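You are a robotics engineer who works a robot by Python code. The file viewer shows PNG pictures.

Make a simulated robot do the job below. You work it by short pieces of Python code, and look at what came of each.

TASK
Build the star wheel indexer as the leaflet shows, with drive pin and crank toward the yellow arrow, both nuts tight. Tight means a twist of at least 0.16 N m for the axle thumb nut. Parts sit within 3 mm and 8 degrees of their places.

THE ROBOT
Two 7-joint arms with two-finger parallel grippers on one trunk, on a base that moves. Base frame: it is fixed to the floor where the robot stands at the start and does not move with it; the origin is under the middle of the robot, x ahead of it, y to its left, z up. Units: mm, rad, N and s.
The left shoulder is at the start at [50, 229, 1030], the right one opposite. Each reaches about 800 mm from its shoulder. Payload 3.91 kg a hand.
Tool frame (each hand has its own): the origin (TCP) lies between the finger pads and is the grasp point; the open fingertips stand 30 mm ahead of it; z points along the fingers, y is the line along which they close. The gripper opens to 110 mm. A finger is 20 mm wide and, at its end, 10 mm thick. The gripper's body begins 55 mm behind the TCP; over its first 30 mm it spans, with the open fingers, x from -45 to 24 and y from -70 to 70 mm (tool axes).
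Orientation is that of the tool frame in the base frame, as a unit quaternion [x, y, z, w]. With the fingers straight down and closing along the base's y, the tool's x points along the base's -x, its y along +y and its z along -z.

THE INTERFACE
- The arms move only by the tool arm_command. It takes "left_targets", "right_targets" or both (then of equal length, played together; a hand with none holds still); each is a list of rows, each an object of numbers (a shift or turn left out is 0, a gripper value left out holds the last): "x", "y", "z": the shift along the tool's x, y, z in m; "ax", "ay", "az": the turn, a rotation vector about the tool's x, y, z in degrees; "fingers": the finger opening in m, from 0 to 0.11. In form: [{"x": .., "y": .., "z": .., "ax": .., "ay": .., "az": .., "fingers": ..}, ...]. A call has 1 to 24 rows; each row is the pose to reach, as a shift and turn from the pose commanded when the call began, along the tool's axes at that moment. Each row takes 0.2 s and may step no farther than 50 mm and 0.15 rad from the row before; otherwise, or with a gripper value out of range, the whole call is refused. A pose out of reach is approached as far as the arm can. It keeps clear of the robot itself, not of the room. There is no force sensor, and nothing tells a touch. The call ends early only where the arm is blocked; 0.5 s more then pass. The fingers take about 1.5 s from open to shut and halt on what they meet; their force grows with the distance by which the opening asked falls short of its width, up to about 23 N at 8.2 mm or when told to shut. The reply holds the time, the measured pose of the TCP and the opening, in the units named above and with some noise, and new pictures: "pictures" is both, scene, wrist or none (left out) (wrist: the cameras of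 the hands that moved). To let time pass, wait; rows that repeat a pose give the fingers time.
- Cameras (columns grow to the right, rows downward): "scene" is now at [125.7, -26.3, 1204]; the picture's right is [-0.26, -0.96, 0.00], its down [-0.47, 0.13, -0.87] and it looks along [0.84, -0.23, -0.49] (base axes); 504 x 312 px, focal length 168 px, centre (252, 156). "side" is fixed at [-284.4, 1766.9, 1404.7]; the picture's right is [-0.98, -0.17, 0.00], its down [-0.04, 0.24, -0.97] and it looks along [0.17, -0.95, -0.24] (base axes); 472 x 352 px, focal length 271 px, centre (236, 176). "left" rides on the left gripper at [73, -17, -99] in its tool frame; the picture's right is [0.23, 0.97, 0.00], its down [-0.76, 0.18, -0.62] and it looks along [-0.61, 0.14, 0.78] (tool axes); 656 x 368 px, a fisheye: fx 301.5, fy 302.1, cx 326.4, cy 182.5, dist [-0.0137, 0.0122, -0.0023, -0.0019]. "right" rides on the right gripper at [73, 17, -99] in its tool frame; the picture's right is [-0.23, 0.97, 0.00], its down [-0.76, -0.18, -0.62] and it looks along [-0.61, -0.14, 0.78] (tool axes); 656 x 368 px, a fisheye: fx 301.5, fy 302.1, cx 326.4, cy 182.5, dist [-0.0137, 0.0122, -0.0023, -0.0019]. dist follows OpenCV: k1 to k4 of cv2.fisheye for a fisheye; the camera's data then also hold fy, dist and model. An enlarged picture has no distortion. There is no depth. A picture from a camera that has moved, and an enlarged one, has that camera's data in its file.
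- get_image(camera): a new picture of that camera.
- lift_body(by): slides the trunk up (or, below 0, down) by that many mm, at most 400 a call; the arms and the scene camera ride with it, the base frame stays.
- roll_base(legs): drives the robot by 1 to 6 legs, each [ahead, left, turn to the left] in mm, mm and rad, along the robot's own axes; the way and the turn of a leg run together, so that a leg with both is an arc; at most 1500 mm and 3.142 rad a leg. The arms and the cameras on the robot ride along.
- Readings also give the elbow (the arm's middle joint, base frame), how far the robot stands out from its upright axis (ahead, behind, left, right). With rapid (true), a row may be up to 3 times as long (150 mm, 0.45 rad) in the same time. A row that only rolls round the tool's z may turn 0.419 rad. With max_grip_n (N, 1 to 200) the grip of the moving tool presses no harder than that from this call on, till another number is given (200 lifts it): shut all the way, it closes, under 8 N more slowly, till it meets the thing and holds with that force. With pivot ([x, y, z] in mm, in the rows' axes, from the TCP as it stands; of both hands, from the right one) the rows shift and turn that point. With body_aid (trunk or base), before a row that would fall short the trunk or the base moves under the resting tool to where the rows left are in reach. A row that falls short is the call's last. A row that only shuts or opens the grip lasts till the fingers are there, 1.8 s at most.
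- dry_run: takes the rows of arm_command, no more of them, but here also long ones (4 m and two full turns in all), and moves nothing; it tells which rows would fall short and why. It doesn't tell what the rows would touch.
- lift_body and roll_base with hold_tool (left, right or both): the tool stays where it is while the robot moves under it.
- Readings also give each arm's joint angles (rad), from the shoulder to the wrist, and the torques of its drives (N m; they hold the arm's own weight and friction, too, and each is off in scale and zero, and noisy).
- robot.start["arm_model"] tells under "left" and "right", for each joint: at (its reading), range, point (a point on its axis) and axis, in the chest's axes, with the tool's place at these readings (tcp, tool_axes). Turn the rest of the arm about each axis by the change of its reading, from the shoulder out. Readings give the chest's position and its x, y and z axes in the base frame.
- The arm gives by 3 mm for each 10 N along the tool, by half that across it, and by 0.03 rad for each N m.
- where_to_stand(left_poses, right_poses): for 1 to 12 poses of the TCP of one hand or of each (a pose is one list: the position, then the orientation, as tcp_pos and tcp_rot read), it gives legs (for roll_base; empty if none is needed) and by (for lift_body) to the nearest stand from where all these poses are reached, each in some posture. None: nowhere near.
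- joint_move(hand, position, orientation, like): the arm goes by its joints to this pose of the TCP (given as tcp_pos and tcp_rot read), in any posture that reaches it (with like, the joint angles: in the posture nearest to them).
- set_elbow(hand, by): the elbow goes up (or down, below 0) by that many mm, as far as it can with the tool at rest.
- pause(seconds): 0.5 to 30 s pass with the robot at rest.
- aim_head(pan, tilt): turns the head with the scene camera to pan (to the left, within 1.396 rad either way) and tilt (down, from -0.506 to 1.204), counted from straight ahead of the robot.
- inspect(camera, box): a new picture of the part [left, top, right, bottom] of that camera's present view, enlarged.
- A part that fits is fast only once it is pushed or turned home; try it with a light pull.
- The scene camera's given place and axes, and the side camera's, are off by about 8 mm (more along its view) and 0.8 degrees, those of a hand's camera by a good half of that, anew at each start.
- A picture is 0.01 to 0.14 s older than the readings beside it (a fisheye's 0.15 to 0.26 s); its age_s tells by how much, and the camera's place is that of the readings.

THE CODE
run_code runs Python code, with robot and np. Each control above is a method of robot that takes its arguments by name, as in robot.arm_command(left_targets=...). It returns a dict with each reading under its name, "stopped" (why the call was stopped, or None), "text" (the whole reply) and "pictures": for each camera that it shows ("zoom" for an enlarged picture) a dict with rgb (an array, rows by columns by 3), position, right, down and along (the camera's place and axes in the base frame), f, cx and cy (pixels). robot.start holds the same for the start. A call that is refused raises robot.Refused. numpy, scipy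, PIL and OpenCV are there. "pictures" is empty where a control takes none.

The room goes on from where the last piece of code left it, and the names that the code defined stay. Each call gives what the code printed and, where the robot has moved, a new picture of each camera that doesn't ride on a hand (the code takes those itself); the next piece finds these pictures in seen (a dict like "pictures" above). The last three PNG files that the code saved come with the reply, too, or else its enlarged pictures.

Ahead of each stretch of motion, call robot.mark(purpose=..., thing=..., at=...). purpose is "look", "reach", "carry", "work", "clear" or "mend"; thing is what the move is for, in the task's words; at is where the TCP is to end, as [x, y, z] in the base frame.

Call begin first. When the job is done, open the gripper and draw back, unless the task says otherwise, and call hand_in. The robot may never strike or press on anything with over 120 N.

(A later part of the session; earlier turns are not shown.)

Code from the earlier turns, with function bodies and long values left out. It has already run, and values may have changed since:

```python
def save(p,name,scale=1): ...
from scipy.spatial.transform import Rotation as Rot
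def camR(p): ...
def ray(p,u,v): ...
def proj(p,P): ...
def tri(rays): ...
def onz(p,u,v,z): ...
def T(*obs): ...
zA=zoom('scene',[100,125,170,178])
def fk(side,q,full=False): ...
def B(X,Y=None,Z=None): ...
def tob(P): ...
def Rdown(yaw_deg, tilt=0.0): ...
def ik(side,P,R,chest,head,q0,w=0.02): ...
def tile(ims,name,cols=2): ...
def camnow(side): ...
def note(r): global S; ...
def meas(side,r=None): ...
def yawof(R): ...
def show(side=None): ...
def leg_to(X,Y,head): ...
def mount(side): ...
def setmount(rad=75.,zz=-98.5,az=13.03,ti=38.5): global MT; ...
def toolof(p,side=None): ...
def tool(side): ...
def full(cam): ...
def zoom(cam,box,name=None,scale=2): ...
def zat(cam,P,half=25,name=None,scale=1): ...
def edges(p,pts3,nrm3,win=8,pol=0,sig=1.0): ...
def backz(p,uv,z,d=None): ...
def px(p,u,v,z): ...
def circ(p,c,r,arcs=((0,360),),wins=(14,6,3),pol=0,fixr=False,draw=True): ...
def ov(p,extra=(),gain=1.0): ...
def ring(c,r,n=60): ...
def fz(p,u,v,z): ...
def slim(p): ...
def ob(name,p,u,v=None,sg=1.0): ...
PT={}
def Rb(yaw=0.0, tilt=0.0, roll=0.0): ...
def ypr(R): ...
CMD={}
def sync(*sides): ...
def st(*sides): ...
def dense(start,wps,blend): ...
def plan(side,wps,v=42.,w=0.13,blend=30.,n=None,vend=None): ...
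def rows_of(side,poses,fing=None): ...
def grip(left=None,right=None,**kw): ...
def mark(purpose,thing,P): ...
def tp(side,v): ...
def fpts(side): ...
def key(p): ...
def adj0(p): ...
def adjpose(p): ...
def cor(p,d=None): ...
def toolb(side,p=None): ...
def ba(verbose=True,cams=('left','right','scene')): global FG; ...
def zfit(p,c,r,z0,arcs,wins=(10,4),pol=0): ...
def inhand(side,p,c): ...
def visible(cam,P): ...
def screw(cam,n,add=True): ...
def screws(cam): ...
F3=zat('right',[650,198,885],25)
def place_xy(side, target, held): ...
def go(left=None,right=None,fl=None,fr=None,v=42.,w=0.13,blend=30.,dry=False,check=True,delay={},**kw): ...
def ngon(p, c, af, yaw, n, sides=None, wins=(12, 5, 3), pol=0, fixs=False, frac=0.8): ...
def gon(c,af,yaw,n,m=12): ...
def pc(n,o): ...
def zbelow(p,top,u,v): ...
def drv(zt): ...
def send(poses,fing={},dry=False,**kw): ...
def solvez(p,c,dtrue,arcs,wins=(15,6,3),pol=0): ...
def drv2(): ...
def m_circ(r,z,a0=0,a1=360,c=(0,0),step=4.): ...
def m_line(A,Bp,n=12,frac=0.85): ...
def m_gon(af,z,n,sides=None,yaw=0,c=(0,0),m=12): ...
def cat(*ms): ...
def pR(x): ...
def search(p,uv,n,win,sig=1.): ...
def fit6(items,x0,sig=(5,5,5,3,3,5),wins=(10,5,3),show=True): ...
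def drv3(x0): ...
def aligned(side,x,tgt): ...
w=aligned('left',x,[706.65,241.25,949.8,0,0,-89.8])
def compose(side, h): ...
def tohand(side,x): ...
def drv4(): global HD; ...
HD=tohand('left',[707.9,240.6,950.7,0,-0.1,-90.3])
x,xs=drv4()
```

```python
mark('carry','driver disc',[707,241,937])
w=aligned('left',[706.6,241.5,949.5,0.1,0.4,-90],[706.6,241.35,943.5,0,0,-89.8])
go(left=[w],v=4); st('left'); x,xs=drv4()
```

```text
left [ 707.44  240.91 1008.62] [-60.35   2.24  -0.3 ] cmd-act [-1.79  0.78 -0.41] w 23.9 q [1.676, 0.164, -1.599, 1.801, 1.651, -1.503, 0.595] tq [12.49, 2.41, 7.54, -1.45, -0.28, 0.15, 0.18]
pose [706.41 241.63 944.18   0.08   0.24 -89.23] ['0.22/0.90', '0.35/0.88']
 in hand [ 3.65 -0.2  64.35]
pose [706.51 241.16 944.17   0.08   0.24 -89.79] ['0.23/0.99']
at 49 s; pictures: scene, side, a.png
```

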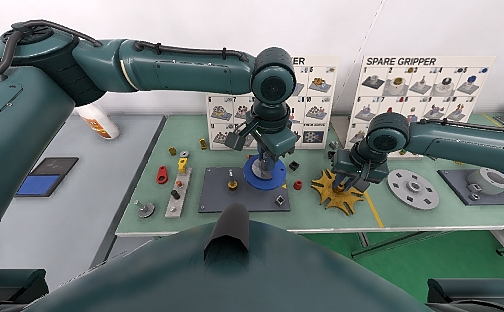

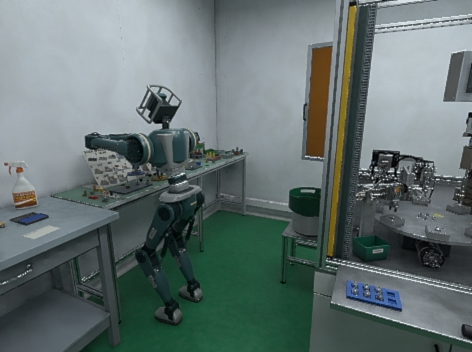

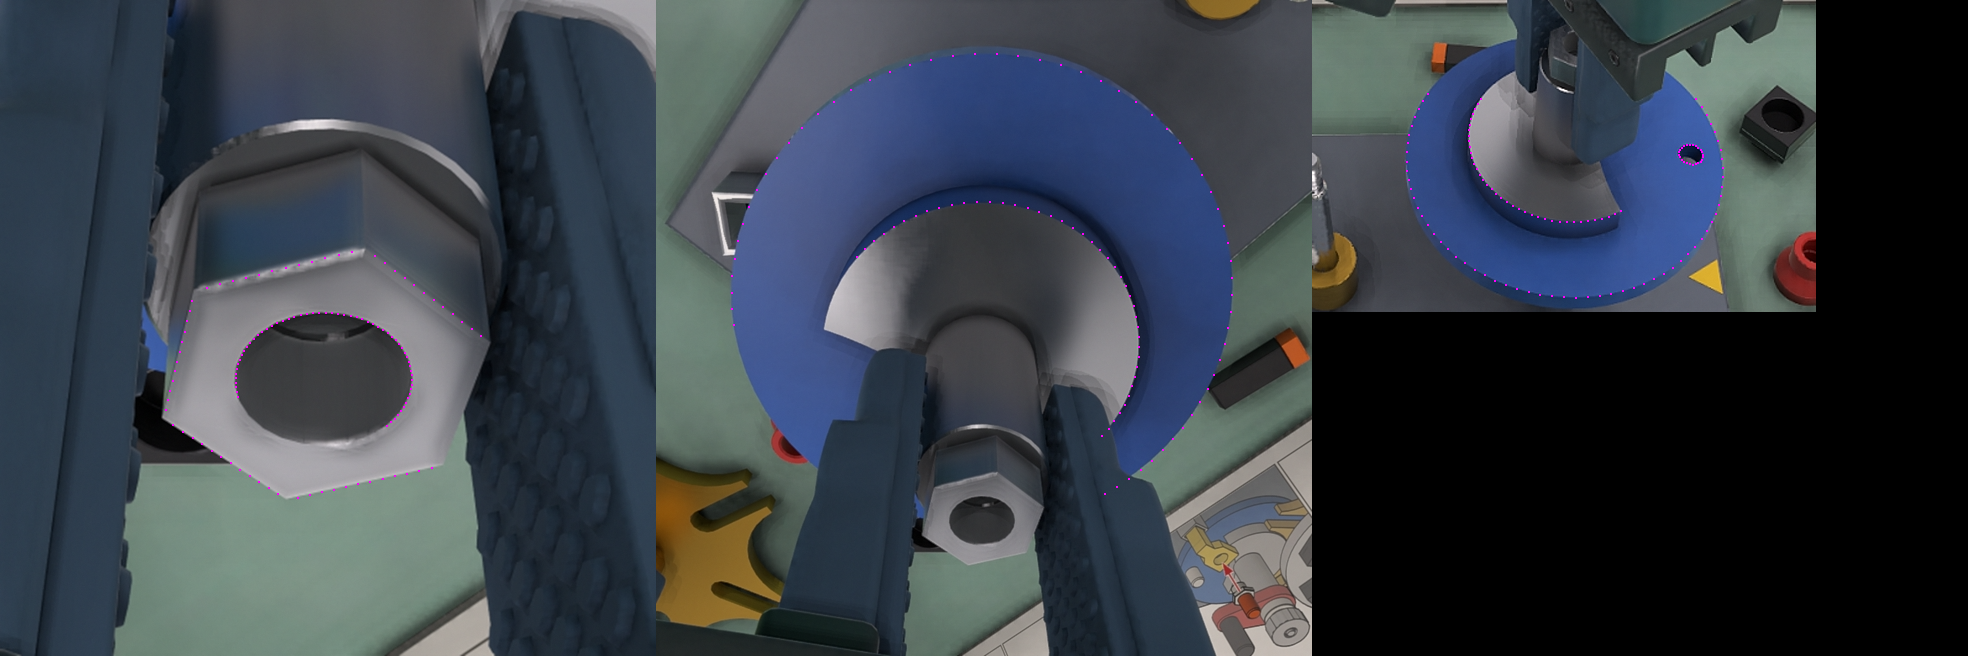

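```python
go(left=[(CMD['left'][0]+[0,0,-72],None)],v=13); st(); x,xs=drv4(); screws('left')
```

```text
left [706.97 241.49 936.82] [-60.29   2.35  -0.15] cmd-act [-1.32  0.19 -0.61] w 23.9 q [1.552, 0.157, -1.705, 1.796, 1.501, -1.407, 0.609] tq [11.82, 0.29, 7.29, -1.16, -0.46, 0.75, 0.13]
right [696.56  14.7  904.25] [-18.17   0.13  -0.  ] cmd-act [ 0.01  0.01 -0.  ] w 19.9 q [1.529, 1.192, -1.819, 2.183, 1.391, -1.347, 1.314] tq [7.34, 0.56, 6.2, -0.97, -0.86, 0.13, -0.16]
pose [706.16 242.13 872.45  -0.02   0.14 -91.64] ['0.76/0.58', '0.29/0.93']
 in hand [ 3.59 -0.22 64.28]
pose [706.03 241.29 872.45  -0.01   0.14 -89.52] ['0.17/0.98']
left screwBR not found
left screwBL off [-1.91 -0.72] 1.99
at 50 s; pictures: scene, side, a.png
```

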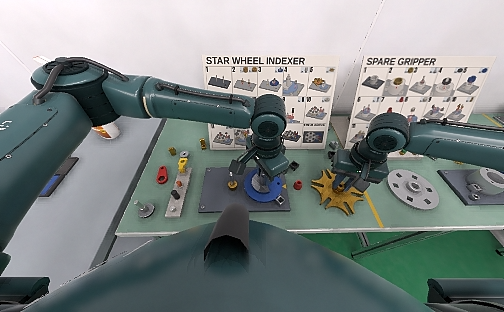

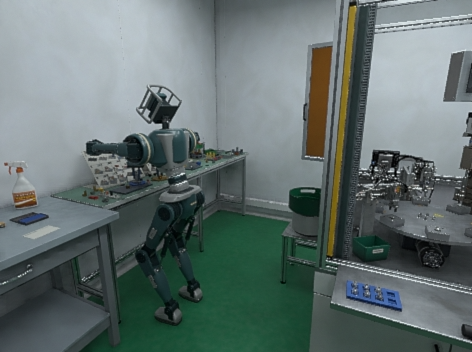

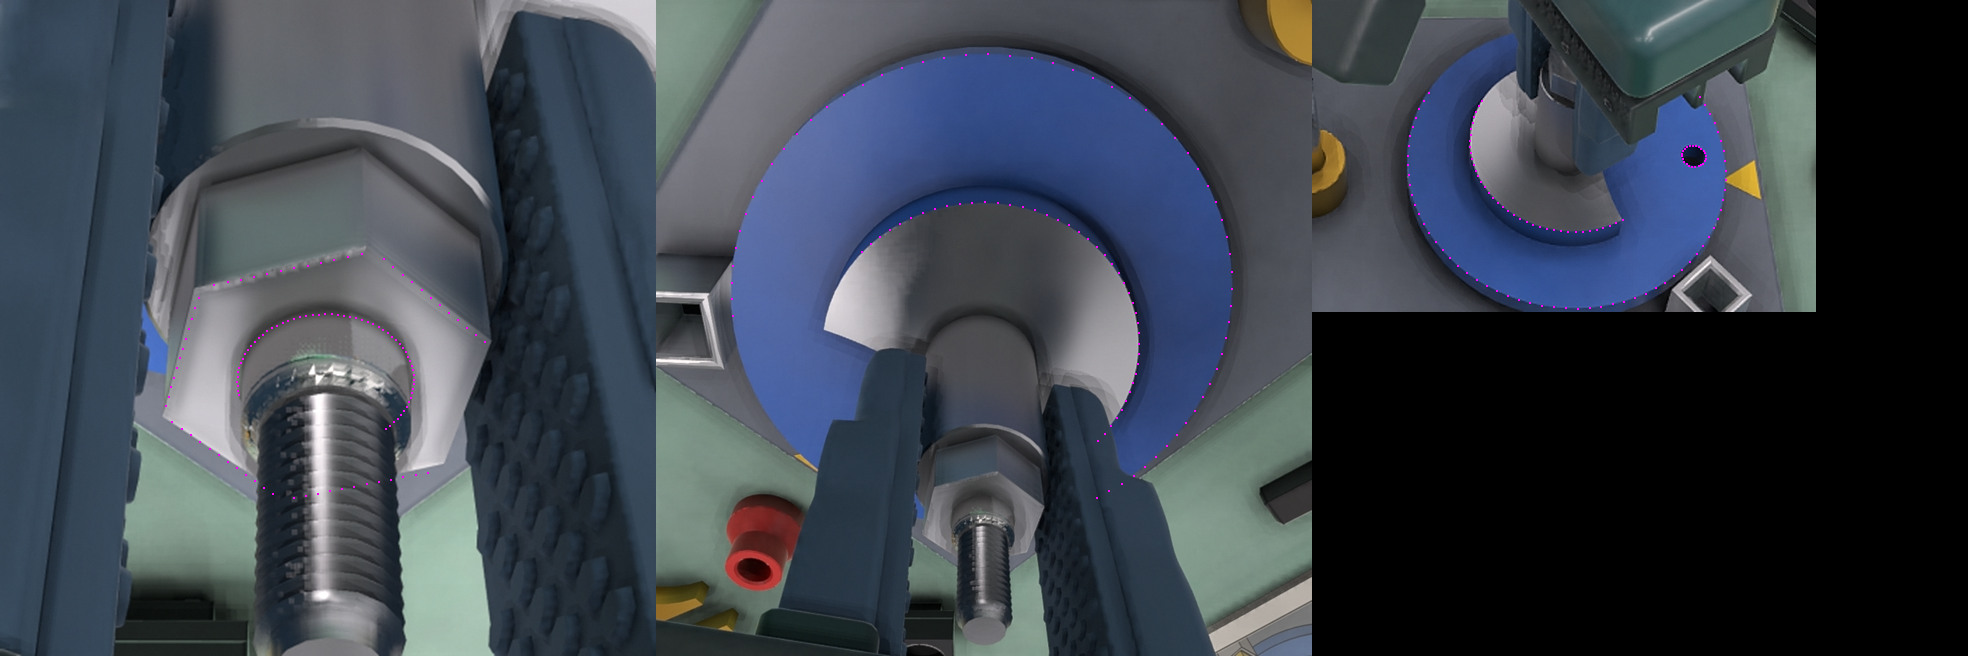

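```python
mark('clear','driver disc',[707,241,1030]); grip(left=36)
S5=zoom('scene',[150,150,225,222],'a.png',3)
zk=zat('left',[640,490,880],50) if visible('left',[640,490,880]) else None; print(zk is None)
```

```text
True
at 51 s; pictures: scene, side, a.png
```

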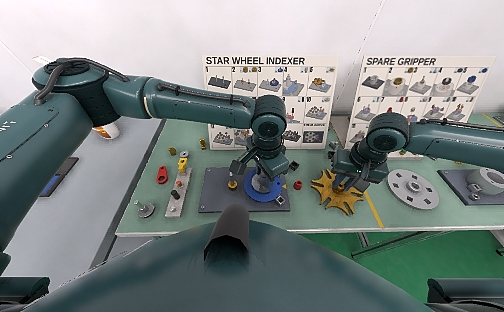

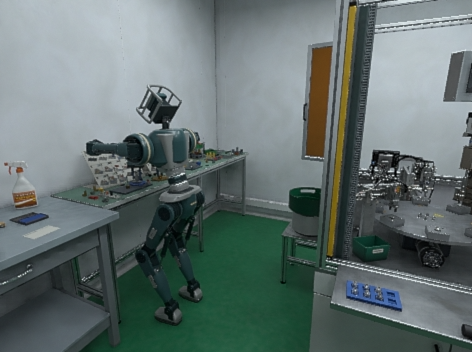

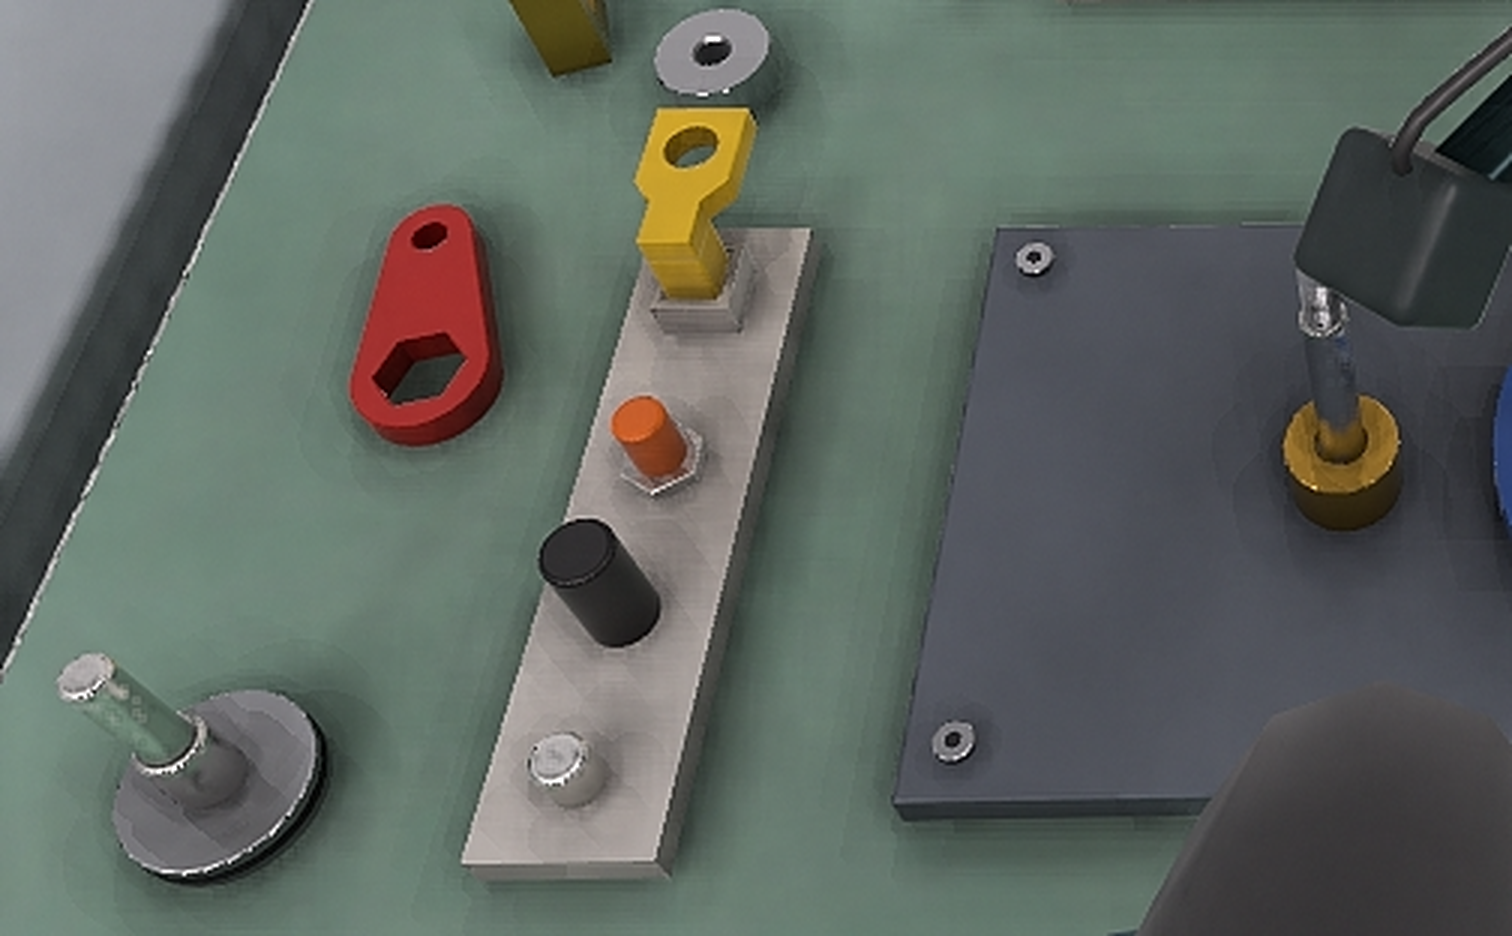

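```python
for n,a,b in (('pin',(432,750),(557,757)),('handle',(525,583),(577,550)),('sensor',(656,538),(638,419)),('brkh',(814,360),(691,146)),('stripFL',(298,850),(462,862)),('stripFR',(497,851),(658,862)),('stripBR',(935,485),(810,228)),('brkc0',(719,409),(638,240)),('brkc1',(771,409),(692,240)),('brkc2',(886,340),(749,108))):
    ob(n,zA,a[0]/3,a[1]/3,1.); ob(n,S5,b[0]/3,b[1]/3,1.)
ob('crankh',S5,430/3,236/3); ob('nut1',S5,712/3,51/3); ob('screwBL',S5,1035/3,257/3); ob('screwFL',S5,953/3,740/3)
ba(['pin','handle','sensor','brkh','stripFL','stripFR','stripBR','brkc0','brkc1','brkc2','ax1','ax2'])
sync('left'); pn=PT['pin']
mark('reach','drive pin',[pn[0],pn[1],pn[2]+42])
P=CMD['left'][0]
go(left=[([P[0],P[1],1030],Rb(-60)),([665,440,1030],Rb(-15)),([pn[0],pn[1],985],Rb(0)),([pn[0],pn[1],pn[2]+42],Rb(0))],fl=(26,0.4),blend=35); st()
L1=zat('left',tp('left',[0,0,42]),24); L2=zat('left',PT['handle'],25); screws('left'); allp=np.array(list(PT.values())); tile([ov(L1,[allp]),ov(L2,[allp])],'a.png')
```

```text
left [-3.76  0.48  3.63  4.91 -5.04 -2.39] +- [0.2  0.25 0.41 1.55 1.14 0.74]
right [-0.87  5.55  3.36  6.86 -3.88  1.94] +- [0.24 0.26 0.42 1.54 1.37 0.85]
scene [ 8.71 -3.75 -2.36  6.06  8.93 -7.55] +- [0.82 1.03 0.72 1.97 1.46 1.2 ]
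finger [ 9.8   1.03 30.  ] rms 0.34 finger res 1.3 adj rms [0.85 0.78 0.65 0.43 0.44 0.33]
  ax1 [705.73 331.3  951.39] +- [0.28 0.23 0.49] [0.1, 0.7, 0.2, 0.2, 0.2, 0.2]
  ax2 [706.61 241.27 968.13] +- [0.41 0.39 0.66] [0.6, 0.3, 0.2]
  brkc0 [752.74 497.44 893.84] +- [1.51 1.22 1.43] [0.2, 0.2]
  brkc1 [752.34 484.75 894.24] +- [1.5  1.18 1.42] [0.2, 0.2]
  brkc2 [791.7  480.5  893.94] +- [1.7  1.23 1.48] [0.2, 0.2]
  brkh [780.55 491.91 893.51] +- [1.65 1.25 1.47] [0.0, 0.0]
  handle [675.11 491.25 890.72] +- [1.15 1.08 1.31] [0.0, 0.0]
  pin [637.14 491.02 872.79] +- [1.03 1.05 1.3 ] [0.2, 0.3]
  sensor [712.57 490.99 881.08] +- [1.33 1.15 1.4 ] [0.3, 0.3]
  stripBR [780.04 472.2  859.53] +- [1.66 1.2  1.56] [0.1, 0.1]
  stripFL [620.01 510.7  859.6 ] +- [0.99 1.1  1.33] [0.2, 0.2]
  stripFR [619.37 469.79 860.37] +- [0.96 0.98 1.29] [0.0, 0.0]
left [636.91 491.26 916.4 ] [-0.11  0.16 -0.07] cmd-act [ 0.23 -0.24 -1.62] w 26.1 q [1.492, 1.059, -1.805, 2.433, 1.312, -1.405, 1.412] tq [7.56, 2.06, 4.32, 0.48, 0.12, -0.02, 0.11]
right [696.77  14.61 904.25] [-18.17   0.07   0.08] cmd-act [-0.2   0.11 -0.01] w 19.9 q [1.522, 1.19, -1.822, 2.178, 1.386, -1.339, 1.314] tq [7.97, 0.81, 6.21, -0.6, -1.02, 0.02, -0.12]
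left screwBR not found
left screwFL off [ 0.42 -0.5 ] 2.01
at 55 s; pictures: scene, side, a.png
```

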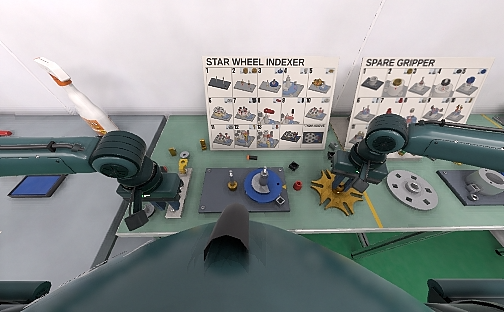

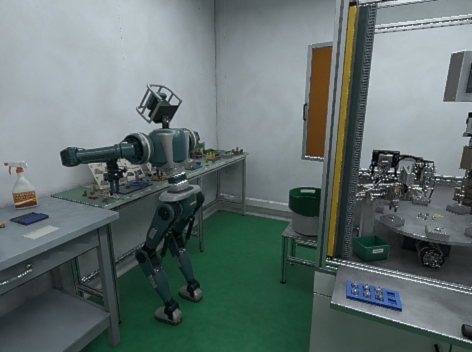

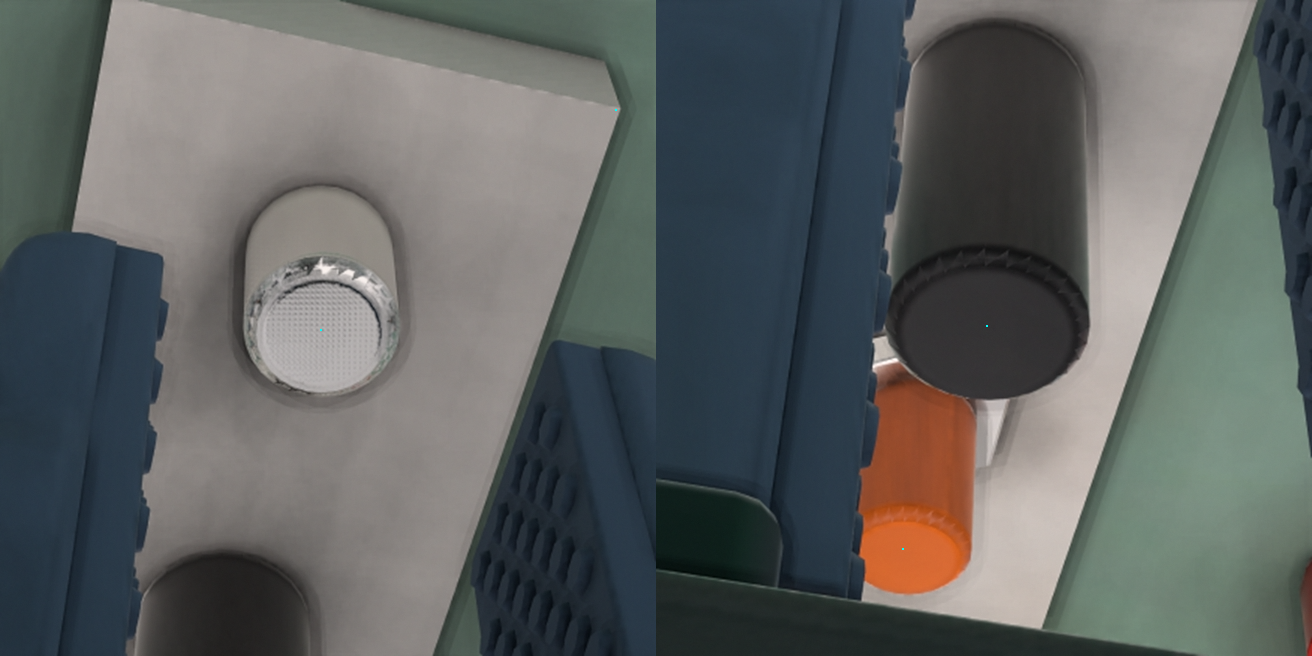

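```python
o=circ(L1,px(L1,320,337,872.5),5.2,wins=(6,3)); pc('pin top',o); ob('pin',L1,o['uv'],sg=1.5)
o2=circ(L2,px(L2,331,333,890.5),7,wins=(6,3)); pc('handle top',o2); ob('handle',L2,o2['uv'],sg=1.5)
o3=circ(L2,px(L2,252,557,881),4.8,arcs=((-60,200),),wins=(6,3)); pc('sensor top',o3); ob('sensor',L2,o3['uv'],sg=1.5); ob('stripFL',L1,620,108,1.5)
ba(['pin','handle','sensor','stripFL']); pn=PT['pin']
L1['ov']=[]; o=circ(L1,pn-[0,0,12.3],6.5,arcs=((110,250),),wins=(10,4)); pc('pin foot',o); print(zfit(L1,pn,6.5,pn[2]-12.3,((130,230),)))
xy=place_xy('left',pn,[0,0,0]); dz=CMD['left'][0][2]-toolb('left')[0][2]
go(left=[([*xy,905+dz],None),([*xy,pn[2]-8.5+30+dz],None)],v=10,blend=4); grip(left=0); st('left')
L3=zat('left',tp('left',[0,0,27]),16); o=circ(L3,[*toolb('left')[0][:2],pn[2]],5.2,wins=(10,6,3)); HP=inhand('left',L3,o['c']); print(HP,2*o['r'])
tile([ov(L1),ov(L3)],'a.png')
```

```text
pin top [637.9  491.19 872.5 ] d=9.67  mad=0.05 inl=0.85
handle top [676.06 491.53 890.5 ] d=14.51  mad=0.05 inl=0.86
sensor top [713.97 491.68 881.  ] d=9.99  mad=0.02 inl=0.76
left [-3.81  0.54  3.64  5.38 -4.75 -2.24] +- [0.19 0.25 0.4  1.52 1.11 0.72]
right [-0.9   5.57  3.35  7.   -3.7   2.06] +- [0.24 0.26 0.41 1.54 1.36 0.83]
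scene [ 8.96 -4.07 -2.31  5.53  8.46 -7.34] +- [0.8  1.01 0.68 1.92 1.43 1.15]
finger [ 9.8   1.03 30.  ] rms 0.35 finger res 1.2 adj rms [0.84 0.76 0.68 0.42 0.44 0.32]
  handle [675.24 491.42 890.94] +- [0.72 0.38 0.87] [0.1, 0.1, 0.0]
  pin [637.29 491.08 873.15] +- [0.53 0.38 0.99] [0.2, 0.5, 0.1]
  sensor [713.25 491.6  881.11] +- [0.86 0.39 0.86] [0.3, 0.9, 0.2]
  stripFL [619.61 510.87 859.81] +- [0.48 0.47 1.12] [0.6, 0.9, 0.3]
pin foot [636.37 490.98 860.85] d=11.71  mad=0.01 inl=1.00
860.3469296142848
left [637.45 491.79 894.72] [-0.1   0.24 -0.16] cmd-act [ 0.12 -0.98 -1.31] w 10.8 q [1.454, 1.045, -1.857, 2.405, 1.236, -1.358, 1.417] tq [7.01, 2.31, 4.01, 1.05, 0.1, -0.05, 0.19]
[-0.06  0.15 21.57] 9.562270479771648
at 57 s; pictures: scene, side, a.png
```

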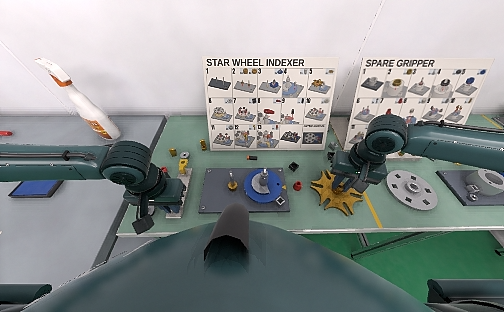

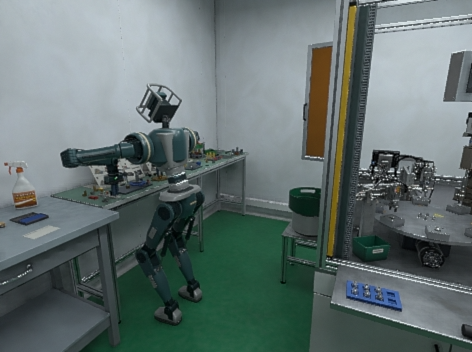

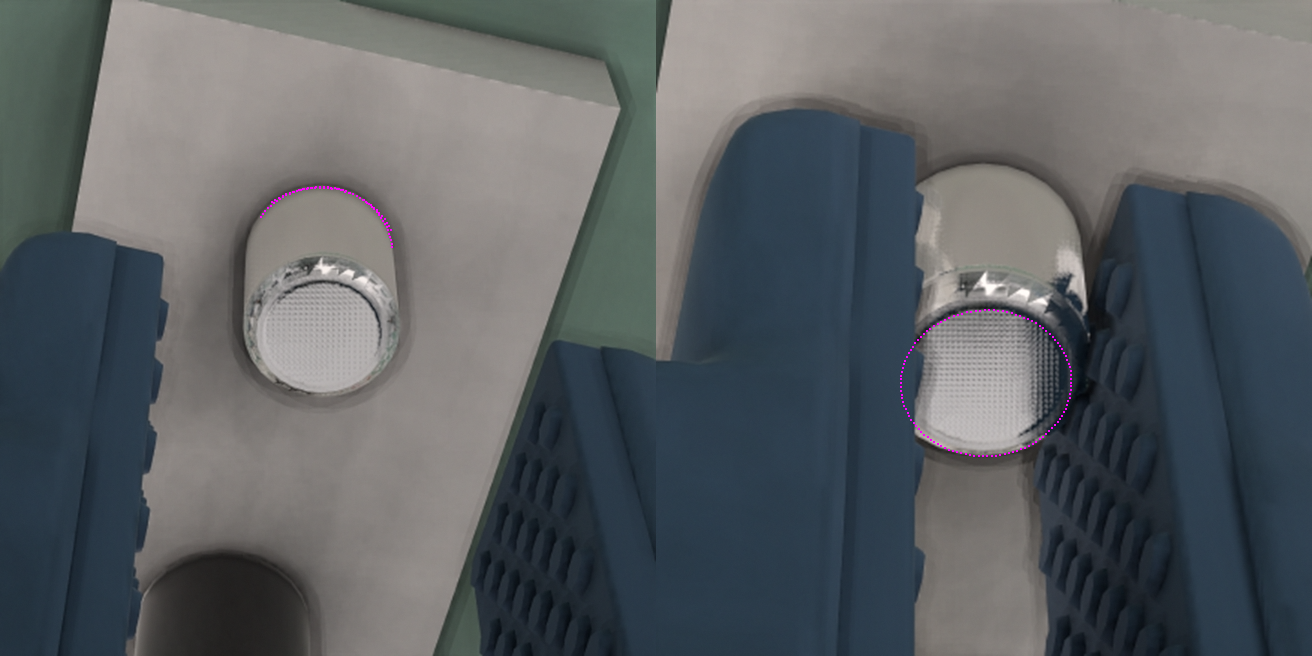

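```python
P=CMD['left'][0]
mark('carry','drive pin',[706.8,196.3,935])
go(left=[([P[0],P[1],975],Rb(0)),([650,230,985],Rb(-45)),([704,197,975],Rb(-60)),([706.8,196.3,935],Rb(-60))],blend=35,v=38); st()
M1=zat('left',tp('left',[0,0,42]),17); M2=zat('scene',[706.8,196.3,890],22); screws('left'); screws('scene'); tile([M1,M2],'a.png')
```

```text
left [707.1  195.38 935.42] [-59.91  -0.14   0.08] cmd-act [-0.3   0.92 -0.42] w 10.8 q [1.524, -0.012, -1.696, 1.613, 1.518, -1.452, 0.599] tq [11.51, 1.54, 5.84, 0.05, 0.0, 0.01, 0.18]
right [697.    15.41 905.39] [-18.13   0.23  -0.07] cmd-act [-0.44 -0.69 -1.14] w 19.9 q [1.52, 1.187, -1.824, 2.176, 1.377, -1.337, 1.318] tq [7.36, 0.65, 5.98, -0.64, -0.68, -0.01, -0.15]
left screwBR not found
scene screwBR not found
scene screwBL off [0.08 0.05] 1.83
scene screwFL off [0.02 0.06] 1.91
at 60 s; pictures: scene, side, a.png
```

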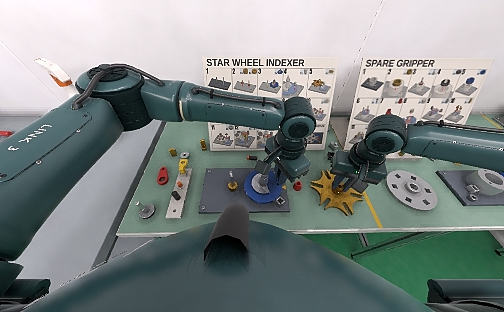

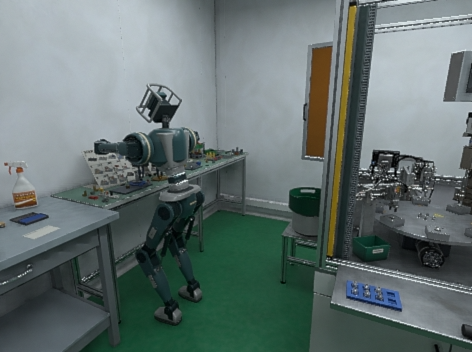

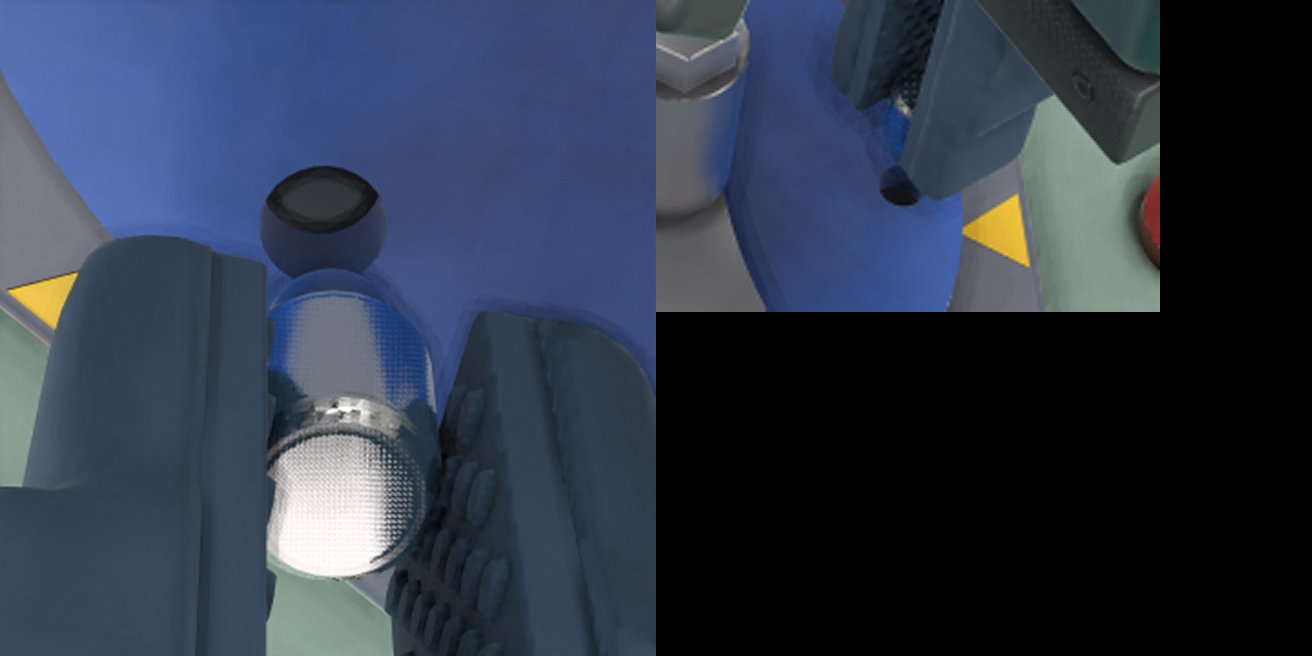

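```python
def tipob(cam,n,show=True):
    if not visible(cam,PT[n]): return None
    p=zat(cam,PT[n],8 if cam!='scene' else 20); o=circ(p,PT[n],2.95,wins=((40,15,6,3) if cam!='scene' else (5,3)))
    good=o['inl']>0.8 and abs(2*o['r']-5.92)<0.15; print(cam,n,'off',o['c']-PT[n],round(2*o['r'],2),round(o['inl'],2),good)
    if good: ob(n,p,o['uv'])
    return p
t1=tipob('left','ax1'); t2=tipob('left','ax2'); tipob('scene','ax1'); tipob('scene','ax2')
o=circ(M1,px(M1,323,223,880.3),4.2,arcs=((-10,250),),wins=(6,3)); pc('hole',o); ob('phole',M1,o['uv'])
o2=circ(M2,px(M2,244,186,880.3),4.2,arcs=((60,270),),wins=(4,2)); pc('hole scene',o2); ob('phole',M2,o2['uv'])
M3=zat('left',[650,198,884],20); M4=zat('left',[706.6,241.3,900],45)
for i,uv in ((0,(0,0)),): pass
ba(['phole','ax1','ax2']); st('left')
allp=np.array(list(PT.values()))
tile([ov(M1),ov(M3,[allp]),ov(M4,[allp])],'a.png',3)
```

```text
left ax2 off [-0.77 -0.06  0.  ] 5.9 1.0 True
scene ax1 off [-0.06 -0.03  0.  ] 5.92 0.97 True
scene ax2 off [-0.3  -0.06  0.  ] 5.86 0.2 False
hole [706.15 196.39 880.3 ] d=8.46  mad=0.01 inl=0.99
hole scene [706.12 196.42 880.3 ] d=8.12  mad=0.04 inl=0.90
left [-3.79  0.63  3.62  5.86 -4.85 -2.23] +- [0.19 0.23 0.4  1.41 1.09 0.71]
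right [-0.89  5.53  3.33  6.79 -3.81  2.08] +- [0.24 0.25 0.41 1.51 1.35 0.83]
scene [ 8.9  -4.23 -2.39  5.23  8.61 -7.51] +- [0.73 0.94 0.66 1.83 1.33 1.08]
finger [ 9.8   1.04 30.  ] rms 0.34 finger res 1.2 adj rms [0.84 0.72 0.66 0.4  0.42 0.31]
  ax1 [705.67 331.25 951.6 ] +- [0.27 0.21 0.47] [0.2, 0.7, 0.2, 0.3, 0.2, 0.2, 0.2]
  ax2 [706.5  241.25 968.07] +- [0.38 0.28 0.62] [0.2, 0.2, 0.4, 0.3]
  phole [707.04 195.96 878.86] +- [0.92 0.61 2.12] [0.1, 0.3]
left [707.41 195.47 935.66] [-59.91  -0.14   0.09] cmd-act [-0.61  0.83 -0.66] w 10.8 q [1.524, -0.012, -1.696, 1.613, 1.518, -1.452, 0.599] tq [11.51, 1.54, 5.84, 0.05, 0.0, 0.01, 0.18]
at 60 s; pictures: a.png
```

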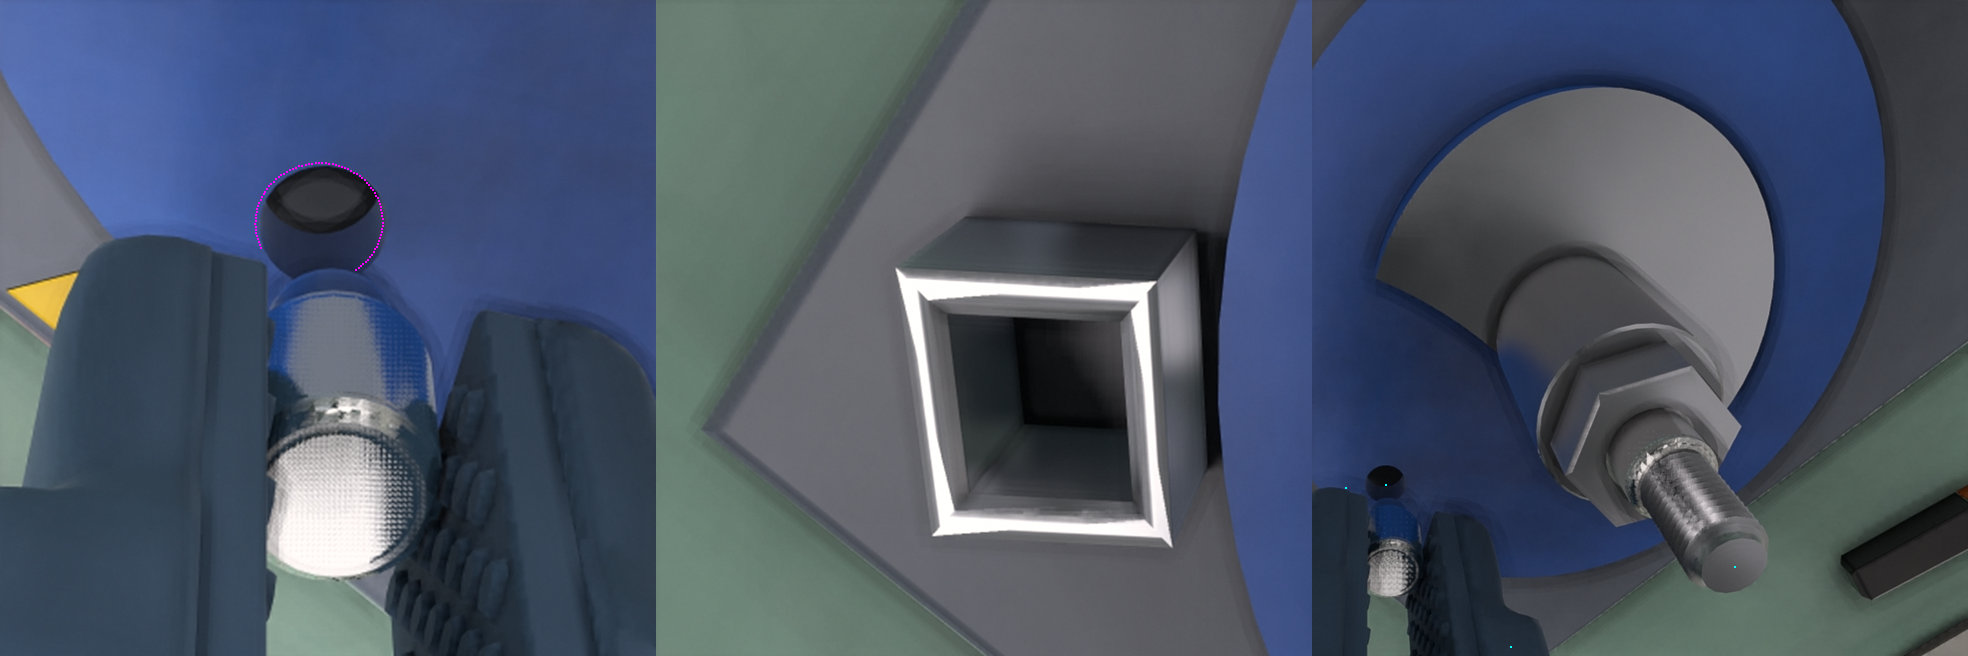

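```python
F3pts=[px(F3,*uv,884) for uv in [(326,269),(503,384),(459,527),(283,421)]]
for uv in [(240,267),(502,281),(517,547),(278,535)]:
    q=px(M3,*uv,884); i=int(np.argmin([np.linalg.norm(q-f) for f in F3pts])); ob('sock%d'%i,M3,uv,sg=2.5)
ba(['sock0','sock1','sock2','sock3','ax2','phole']); st('left')
M1['ov']=[]; P,R=toolb('left'); a0=-60
oh=circ(M1,px(M1,323,223,880.2),4.2,arcs=((-10,250),),wins=(6,3)); pc('hole',oh); print('hole in tool',inhand('left',M1,oh['c']))
ot=circ(M1,tp('left',HP),4.78,arcs=((130+a0,300+a0),),wins=(6,3)); pc('top',ot); print(inhand('left',M1,ot['c']))
of=circ(M1,tp('left',[0,0.1,34.2]),6,arcs=((150+a0,235+a0),),wins=(6,3),fixr=True); pc('head foot',of); print(inhand('left',M1,of['c']))
print('peg tip z', zfit(M1,tp('left',[0,0.1,42]),3.9,P[2]-41,((160+a0,225+a0),),wins=(8,4))-P[2])
save({'rgb':ov(M1)[130:600,180:480]},'a.png',2)
```

```text
left [-3.79  0.63  3.62  5.89 -4.86 -2.22] +- [0.19 0.23 0.4  1.41 1.09 0.71]
right [-0.89  5.54  3.33  6.8  -3.82  2.07] +- [0.24 0.25 0.4  1.49 1.35 0.83]
scene [ 8.9  -4.23 -2.39  5.21  8.61 -7.51] +- [0.72 0.94 0.65 1.83 1.32 1.08]
finger [ 9.8   1.04 30.  ] rms 0.34 finger res 1.2 adj rms [0.84 0.72 0.66 0.4  0.42 0.31]
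  ax2 [706.5  241.25 968.07] +- [0.37 0.28 0.58] [0.2, 0.2, 0.4, 0.3]
  phole [707.03 195.97 878.85] +- [0.74 0.56 1.85] [0.1, 0.2]
  sock0 [640.78 197.42 882.78] +- [0.3  0.64 1.3 ] [0.5, 0.6]
  sock1 [654.93 209.85 884.23] +- [0.29 0.54 1.22] [0.3, 0.3]
  sock2 [667.06 195.34 882.96] +- [0.32 0.71 1.41] [0.0, 0.0]
  sock3 [652.84 183.23 882.84] +- [0.3  0.86 1.53] [0.3, 0.3]
left [707.41 195.47 935.65] [-59.91  -0.14   0.09] cmd-act [-0.61  0.83 -0.65] w 10.8 q [1.524, -0.012, -1.696, 1.613, 1.518, -1.452, 0.599] tq [11.51, 1.54, 5.84, 0.05, 0.0, 0.01, 0.18]
hole [706.58 196.39 880.2 ] d=8.48  mad=0.01 inl=0.99
hole in tool [ 1.07 -0.35 55.45]
top [707.15 195.92 914.08] d=8.53  mad=0.02 inl=0.86
[ 0.47 -0.03 21.57]
head foot [707.52 195.52 901.45] d=12.00  mad=0.05 inl=0.52
[-0.1   0.06 34.2 ]
peg tip z -40.694059730358845
at 60 s; pictures: a.png
```

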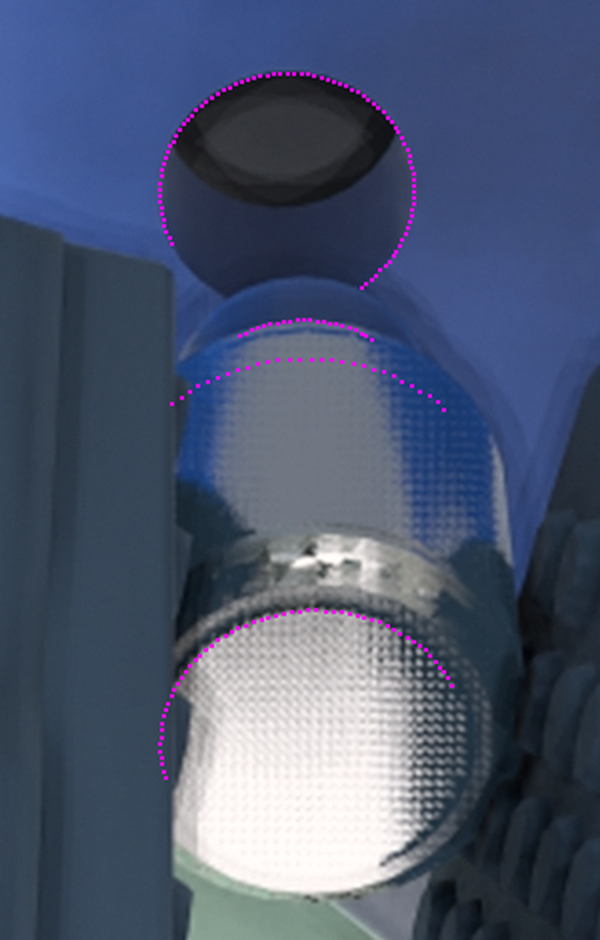

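```python
M5=zat('left',tp('left',[0,0,27]),16); L3['ov']=[]; print(L3['f'],L3['cx'],L3['cy'],M5['f'],M5['cx'],M5['cy'])
def tring(side,p,c,r):
    P,R=toolb(side,p); return P+ring(c,r)@R.T
ex=lambda p:[tring('left',p,[0,0.1,21.6],4.8),tring('left',p,[0,0.1,22.6],6),tring('left',p,[0,0.1,34.2],6)]
tile([ov(L3,ex(L3)),ov(M5,ex(M5))],'a.png')
```

```text
2447.2 246.9 664.6 2447.2 246.9 664.6
at 60 s; pictures: a.png
```

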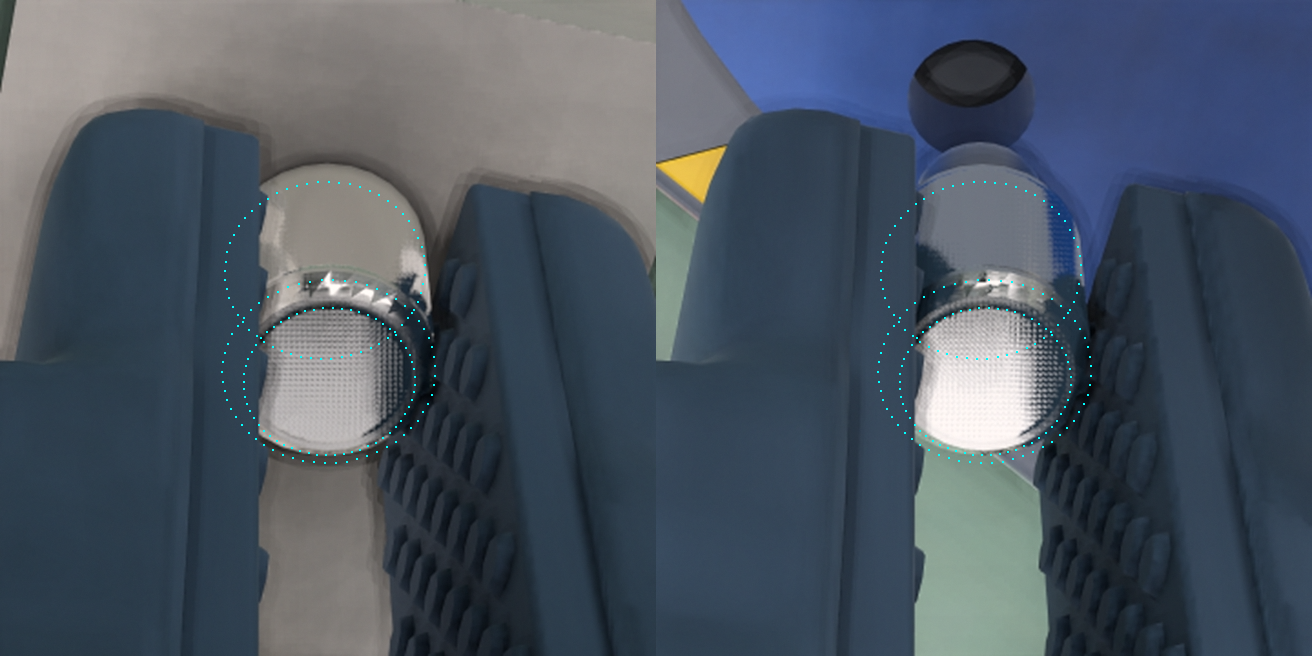

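```python
def nudge(side,dx=0,dy=0,dz=0,**kw): # along the tool's axes
    P,R=CMD[side]; return go(**{side:[(P+R@[dx,dy,dz],None)]},**kw)
nudge('left',0.97,-0.45,9,v=5); st('left')
def pinlook():
    p=zat('left',tp('left',[0,0,38]),12); P,R=toolb('left'); 
    o=circ(p,tp('left',[0,0.1,P[2]-880.2]),4.23,arcs=((75,190),),wins=(14,6,3),fixr=True); print('hole in tool',inhand('left',p,o['c']),o['mad'],o['inl']); return p
t2=tipob('left','ax2'); p=pinlook(); tile([ov(p)],'a.png',1)
```

```text
left [706.78 197.31 925.84] [-59.91  -0.1    0.13] cmd-act [-0.85 -0.39  0.16] w 10.8 q [1.508, -0.009, -1.71, 1.611, 1.503, -1.44, 0.599] tq [10.8, 1.46, 5.93, -0.4, -0.01, 0.05, 0.14]
left ax2 off [-0.32  0.33  0.  ] 5.85 0.96 True
hole in tool [-0.35 -0.4  45.63] 0.009083287120297712 0.9487179487179487
at 61 s; pictures: scene, side, a.png
```

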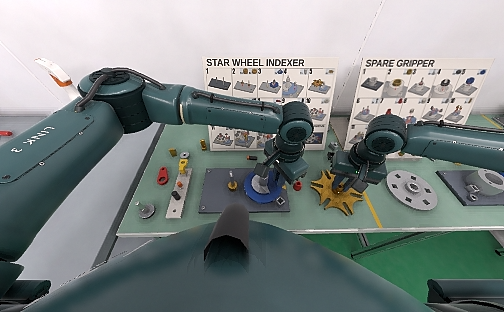

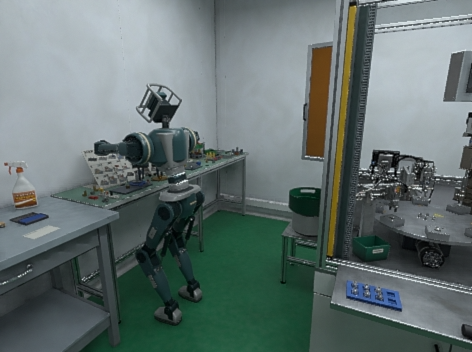

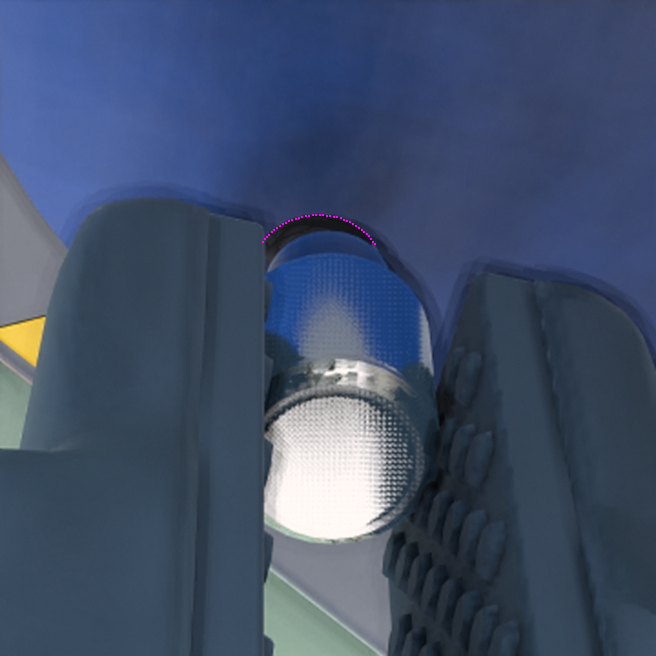

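```python
nudge('left',-0.55,-0.45,1,v=3); p=pinlook(); st('left')
nudge('left',0,0,4,v=3); st('left'); p2=zat('left',tp('left',[0,0,38]),12); t2=tipob('left','ax2'); tile([ov(p),p2],'a.png')
```

```text
hole in tool [-0.2  -0.19 45.62] 0.013918860955746126 0.9487179487179487
left [705.8  195.76 925.82] [-59.88  -0.16   0.09] cmd-act [ 0.01  0.46 -0.82] w 10.8 q [1.508, -0.014, -1.71, 1.609, 1.503, -1.44, 0.6] tq [11.3, 0.31, 5.99, -0.41, 0.01, -0.11, 0.24]
left [705.75 196.51 921.98] [-59.87  -0.13   0.08] cmd-act [ 0.06 -0.29 -0.98] w 10.8 q [1.501, -0.014, -1.716, 1.607, 1.496, -1.435, 0.6] tq [10.23, 1.41, 5.35, -0.44, -0.09, 0.06, 0.14]
left ax2 off [0.56 0.54 0.  ] 5.96 0.98 True
at 63 s; pictures: scene, side, a.png
```

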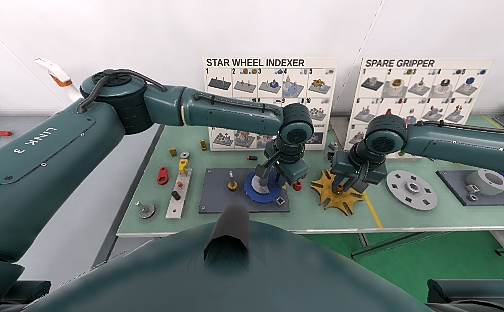

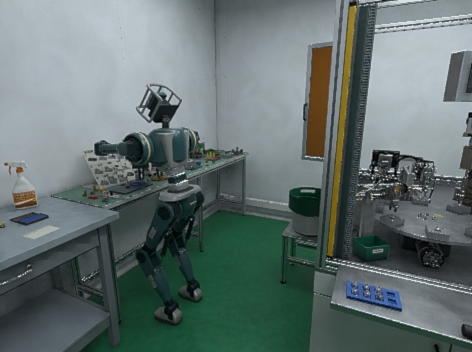

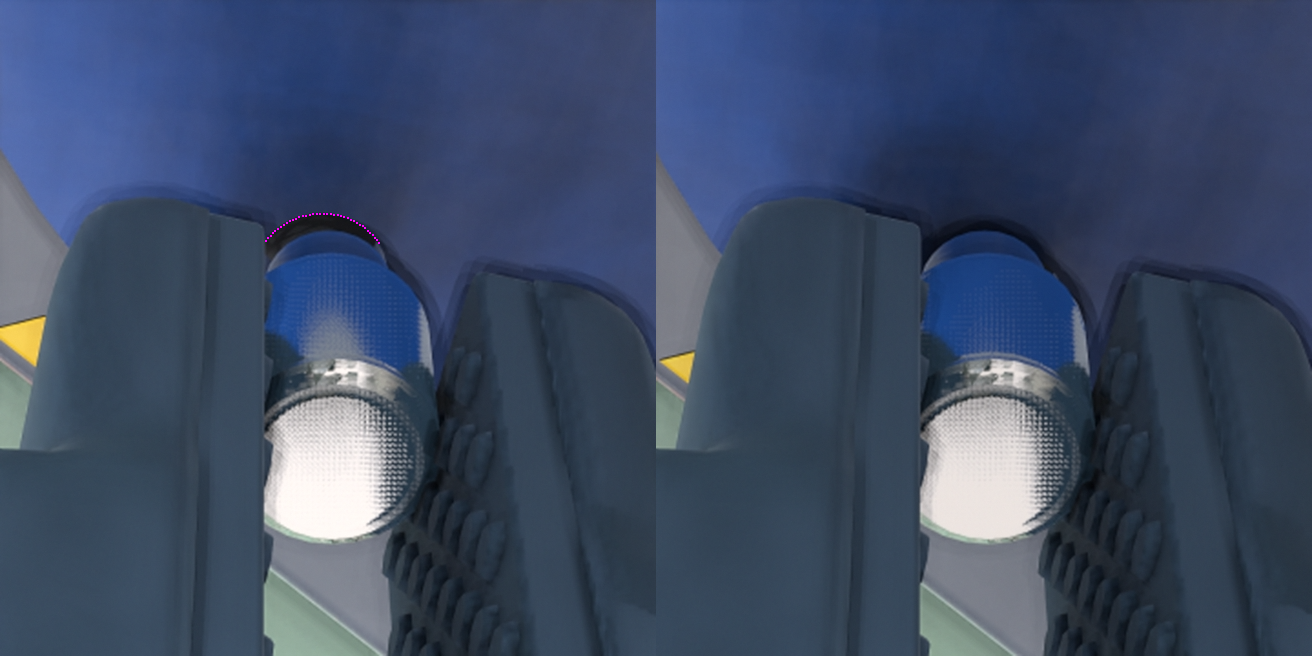

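```python
def drvrel():
    p=zat('left',[706.6,235,888],60); x=fit6([(p,cat(m_circ(34,19,100,200),m_circ(34,19,200,285),m_circ(55.8,8,150,320)))],[706.5,241.3,872.2,0,0,-89.8],sig=(3,3,3,0.3,0.3,0.1),show=False); h=tohand('left',x)
    print('disc top at hole in tool',h[0]+h[1]@[45,0,8],x[3:5]); return p
mark('work','drive pin',[706.8,196.3,915])
drvrel()
nudge('left',0,0,6,v=3); st('left'); drvrel()
nudge('left',0,0,4.5,v=3); st('left'); p=drvrel(); p2=zat('left',tp('left',[0,0,38]),12); p3=zat('scene',[706.8,196.3,888],16); tile([ov(p),p2,p3],'a.png',3)
```

```text
disc top at hole in tool [-0.29  0.73 41.89] [0.14 0.13]
left [706.37 196.43 922.23] [-59.82  -0.03   0.23] cmd-act [-0.56 -0.21 -7.23] w 10.8 q [1.51, -0.016, -1.728, 1.606, 1.503, -1.421, 0.6] tq [8.06, 0.35, 1.89, -0.71, 0.02, 0.16, 0.15]
disc top at hole in tool [ 0.35  0.04 41.68] [0.57 0.08]
left [705.57 195.69 913.3 ] [-59.87   0.1    0.  ] cmd-act [ 0.24  0.52 -2.8 ] w 10.8 q [1.496, -0.019, -1.74, 1.6, 1.491, -1.405, 0.6] tq [9.43, 1.38, 3.38, -0.94, -0.06, -0.47, 0.11]
disc top at hole in tool [ 1.91  1.53 34.78] [0.53 0.32]
at 65 s; pictures: scene, side, a.png
```

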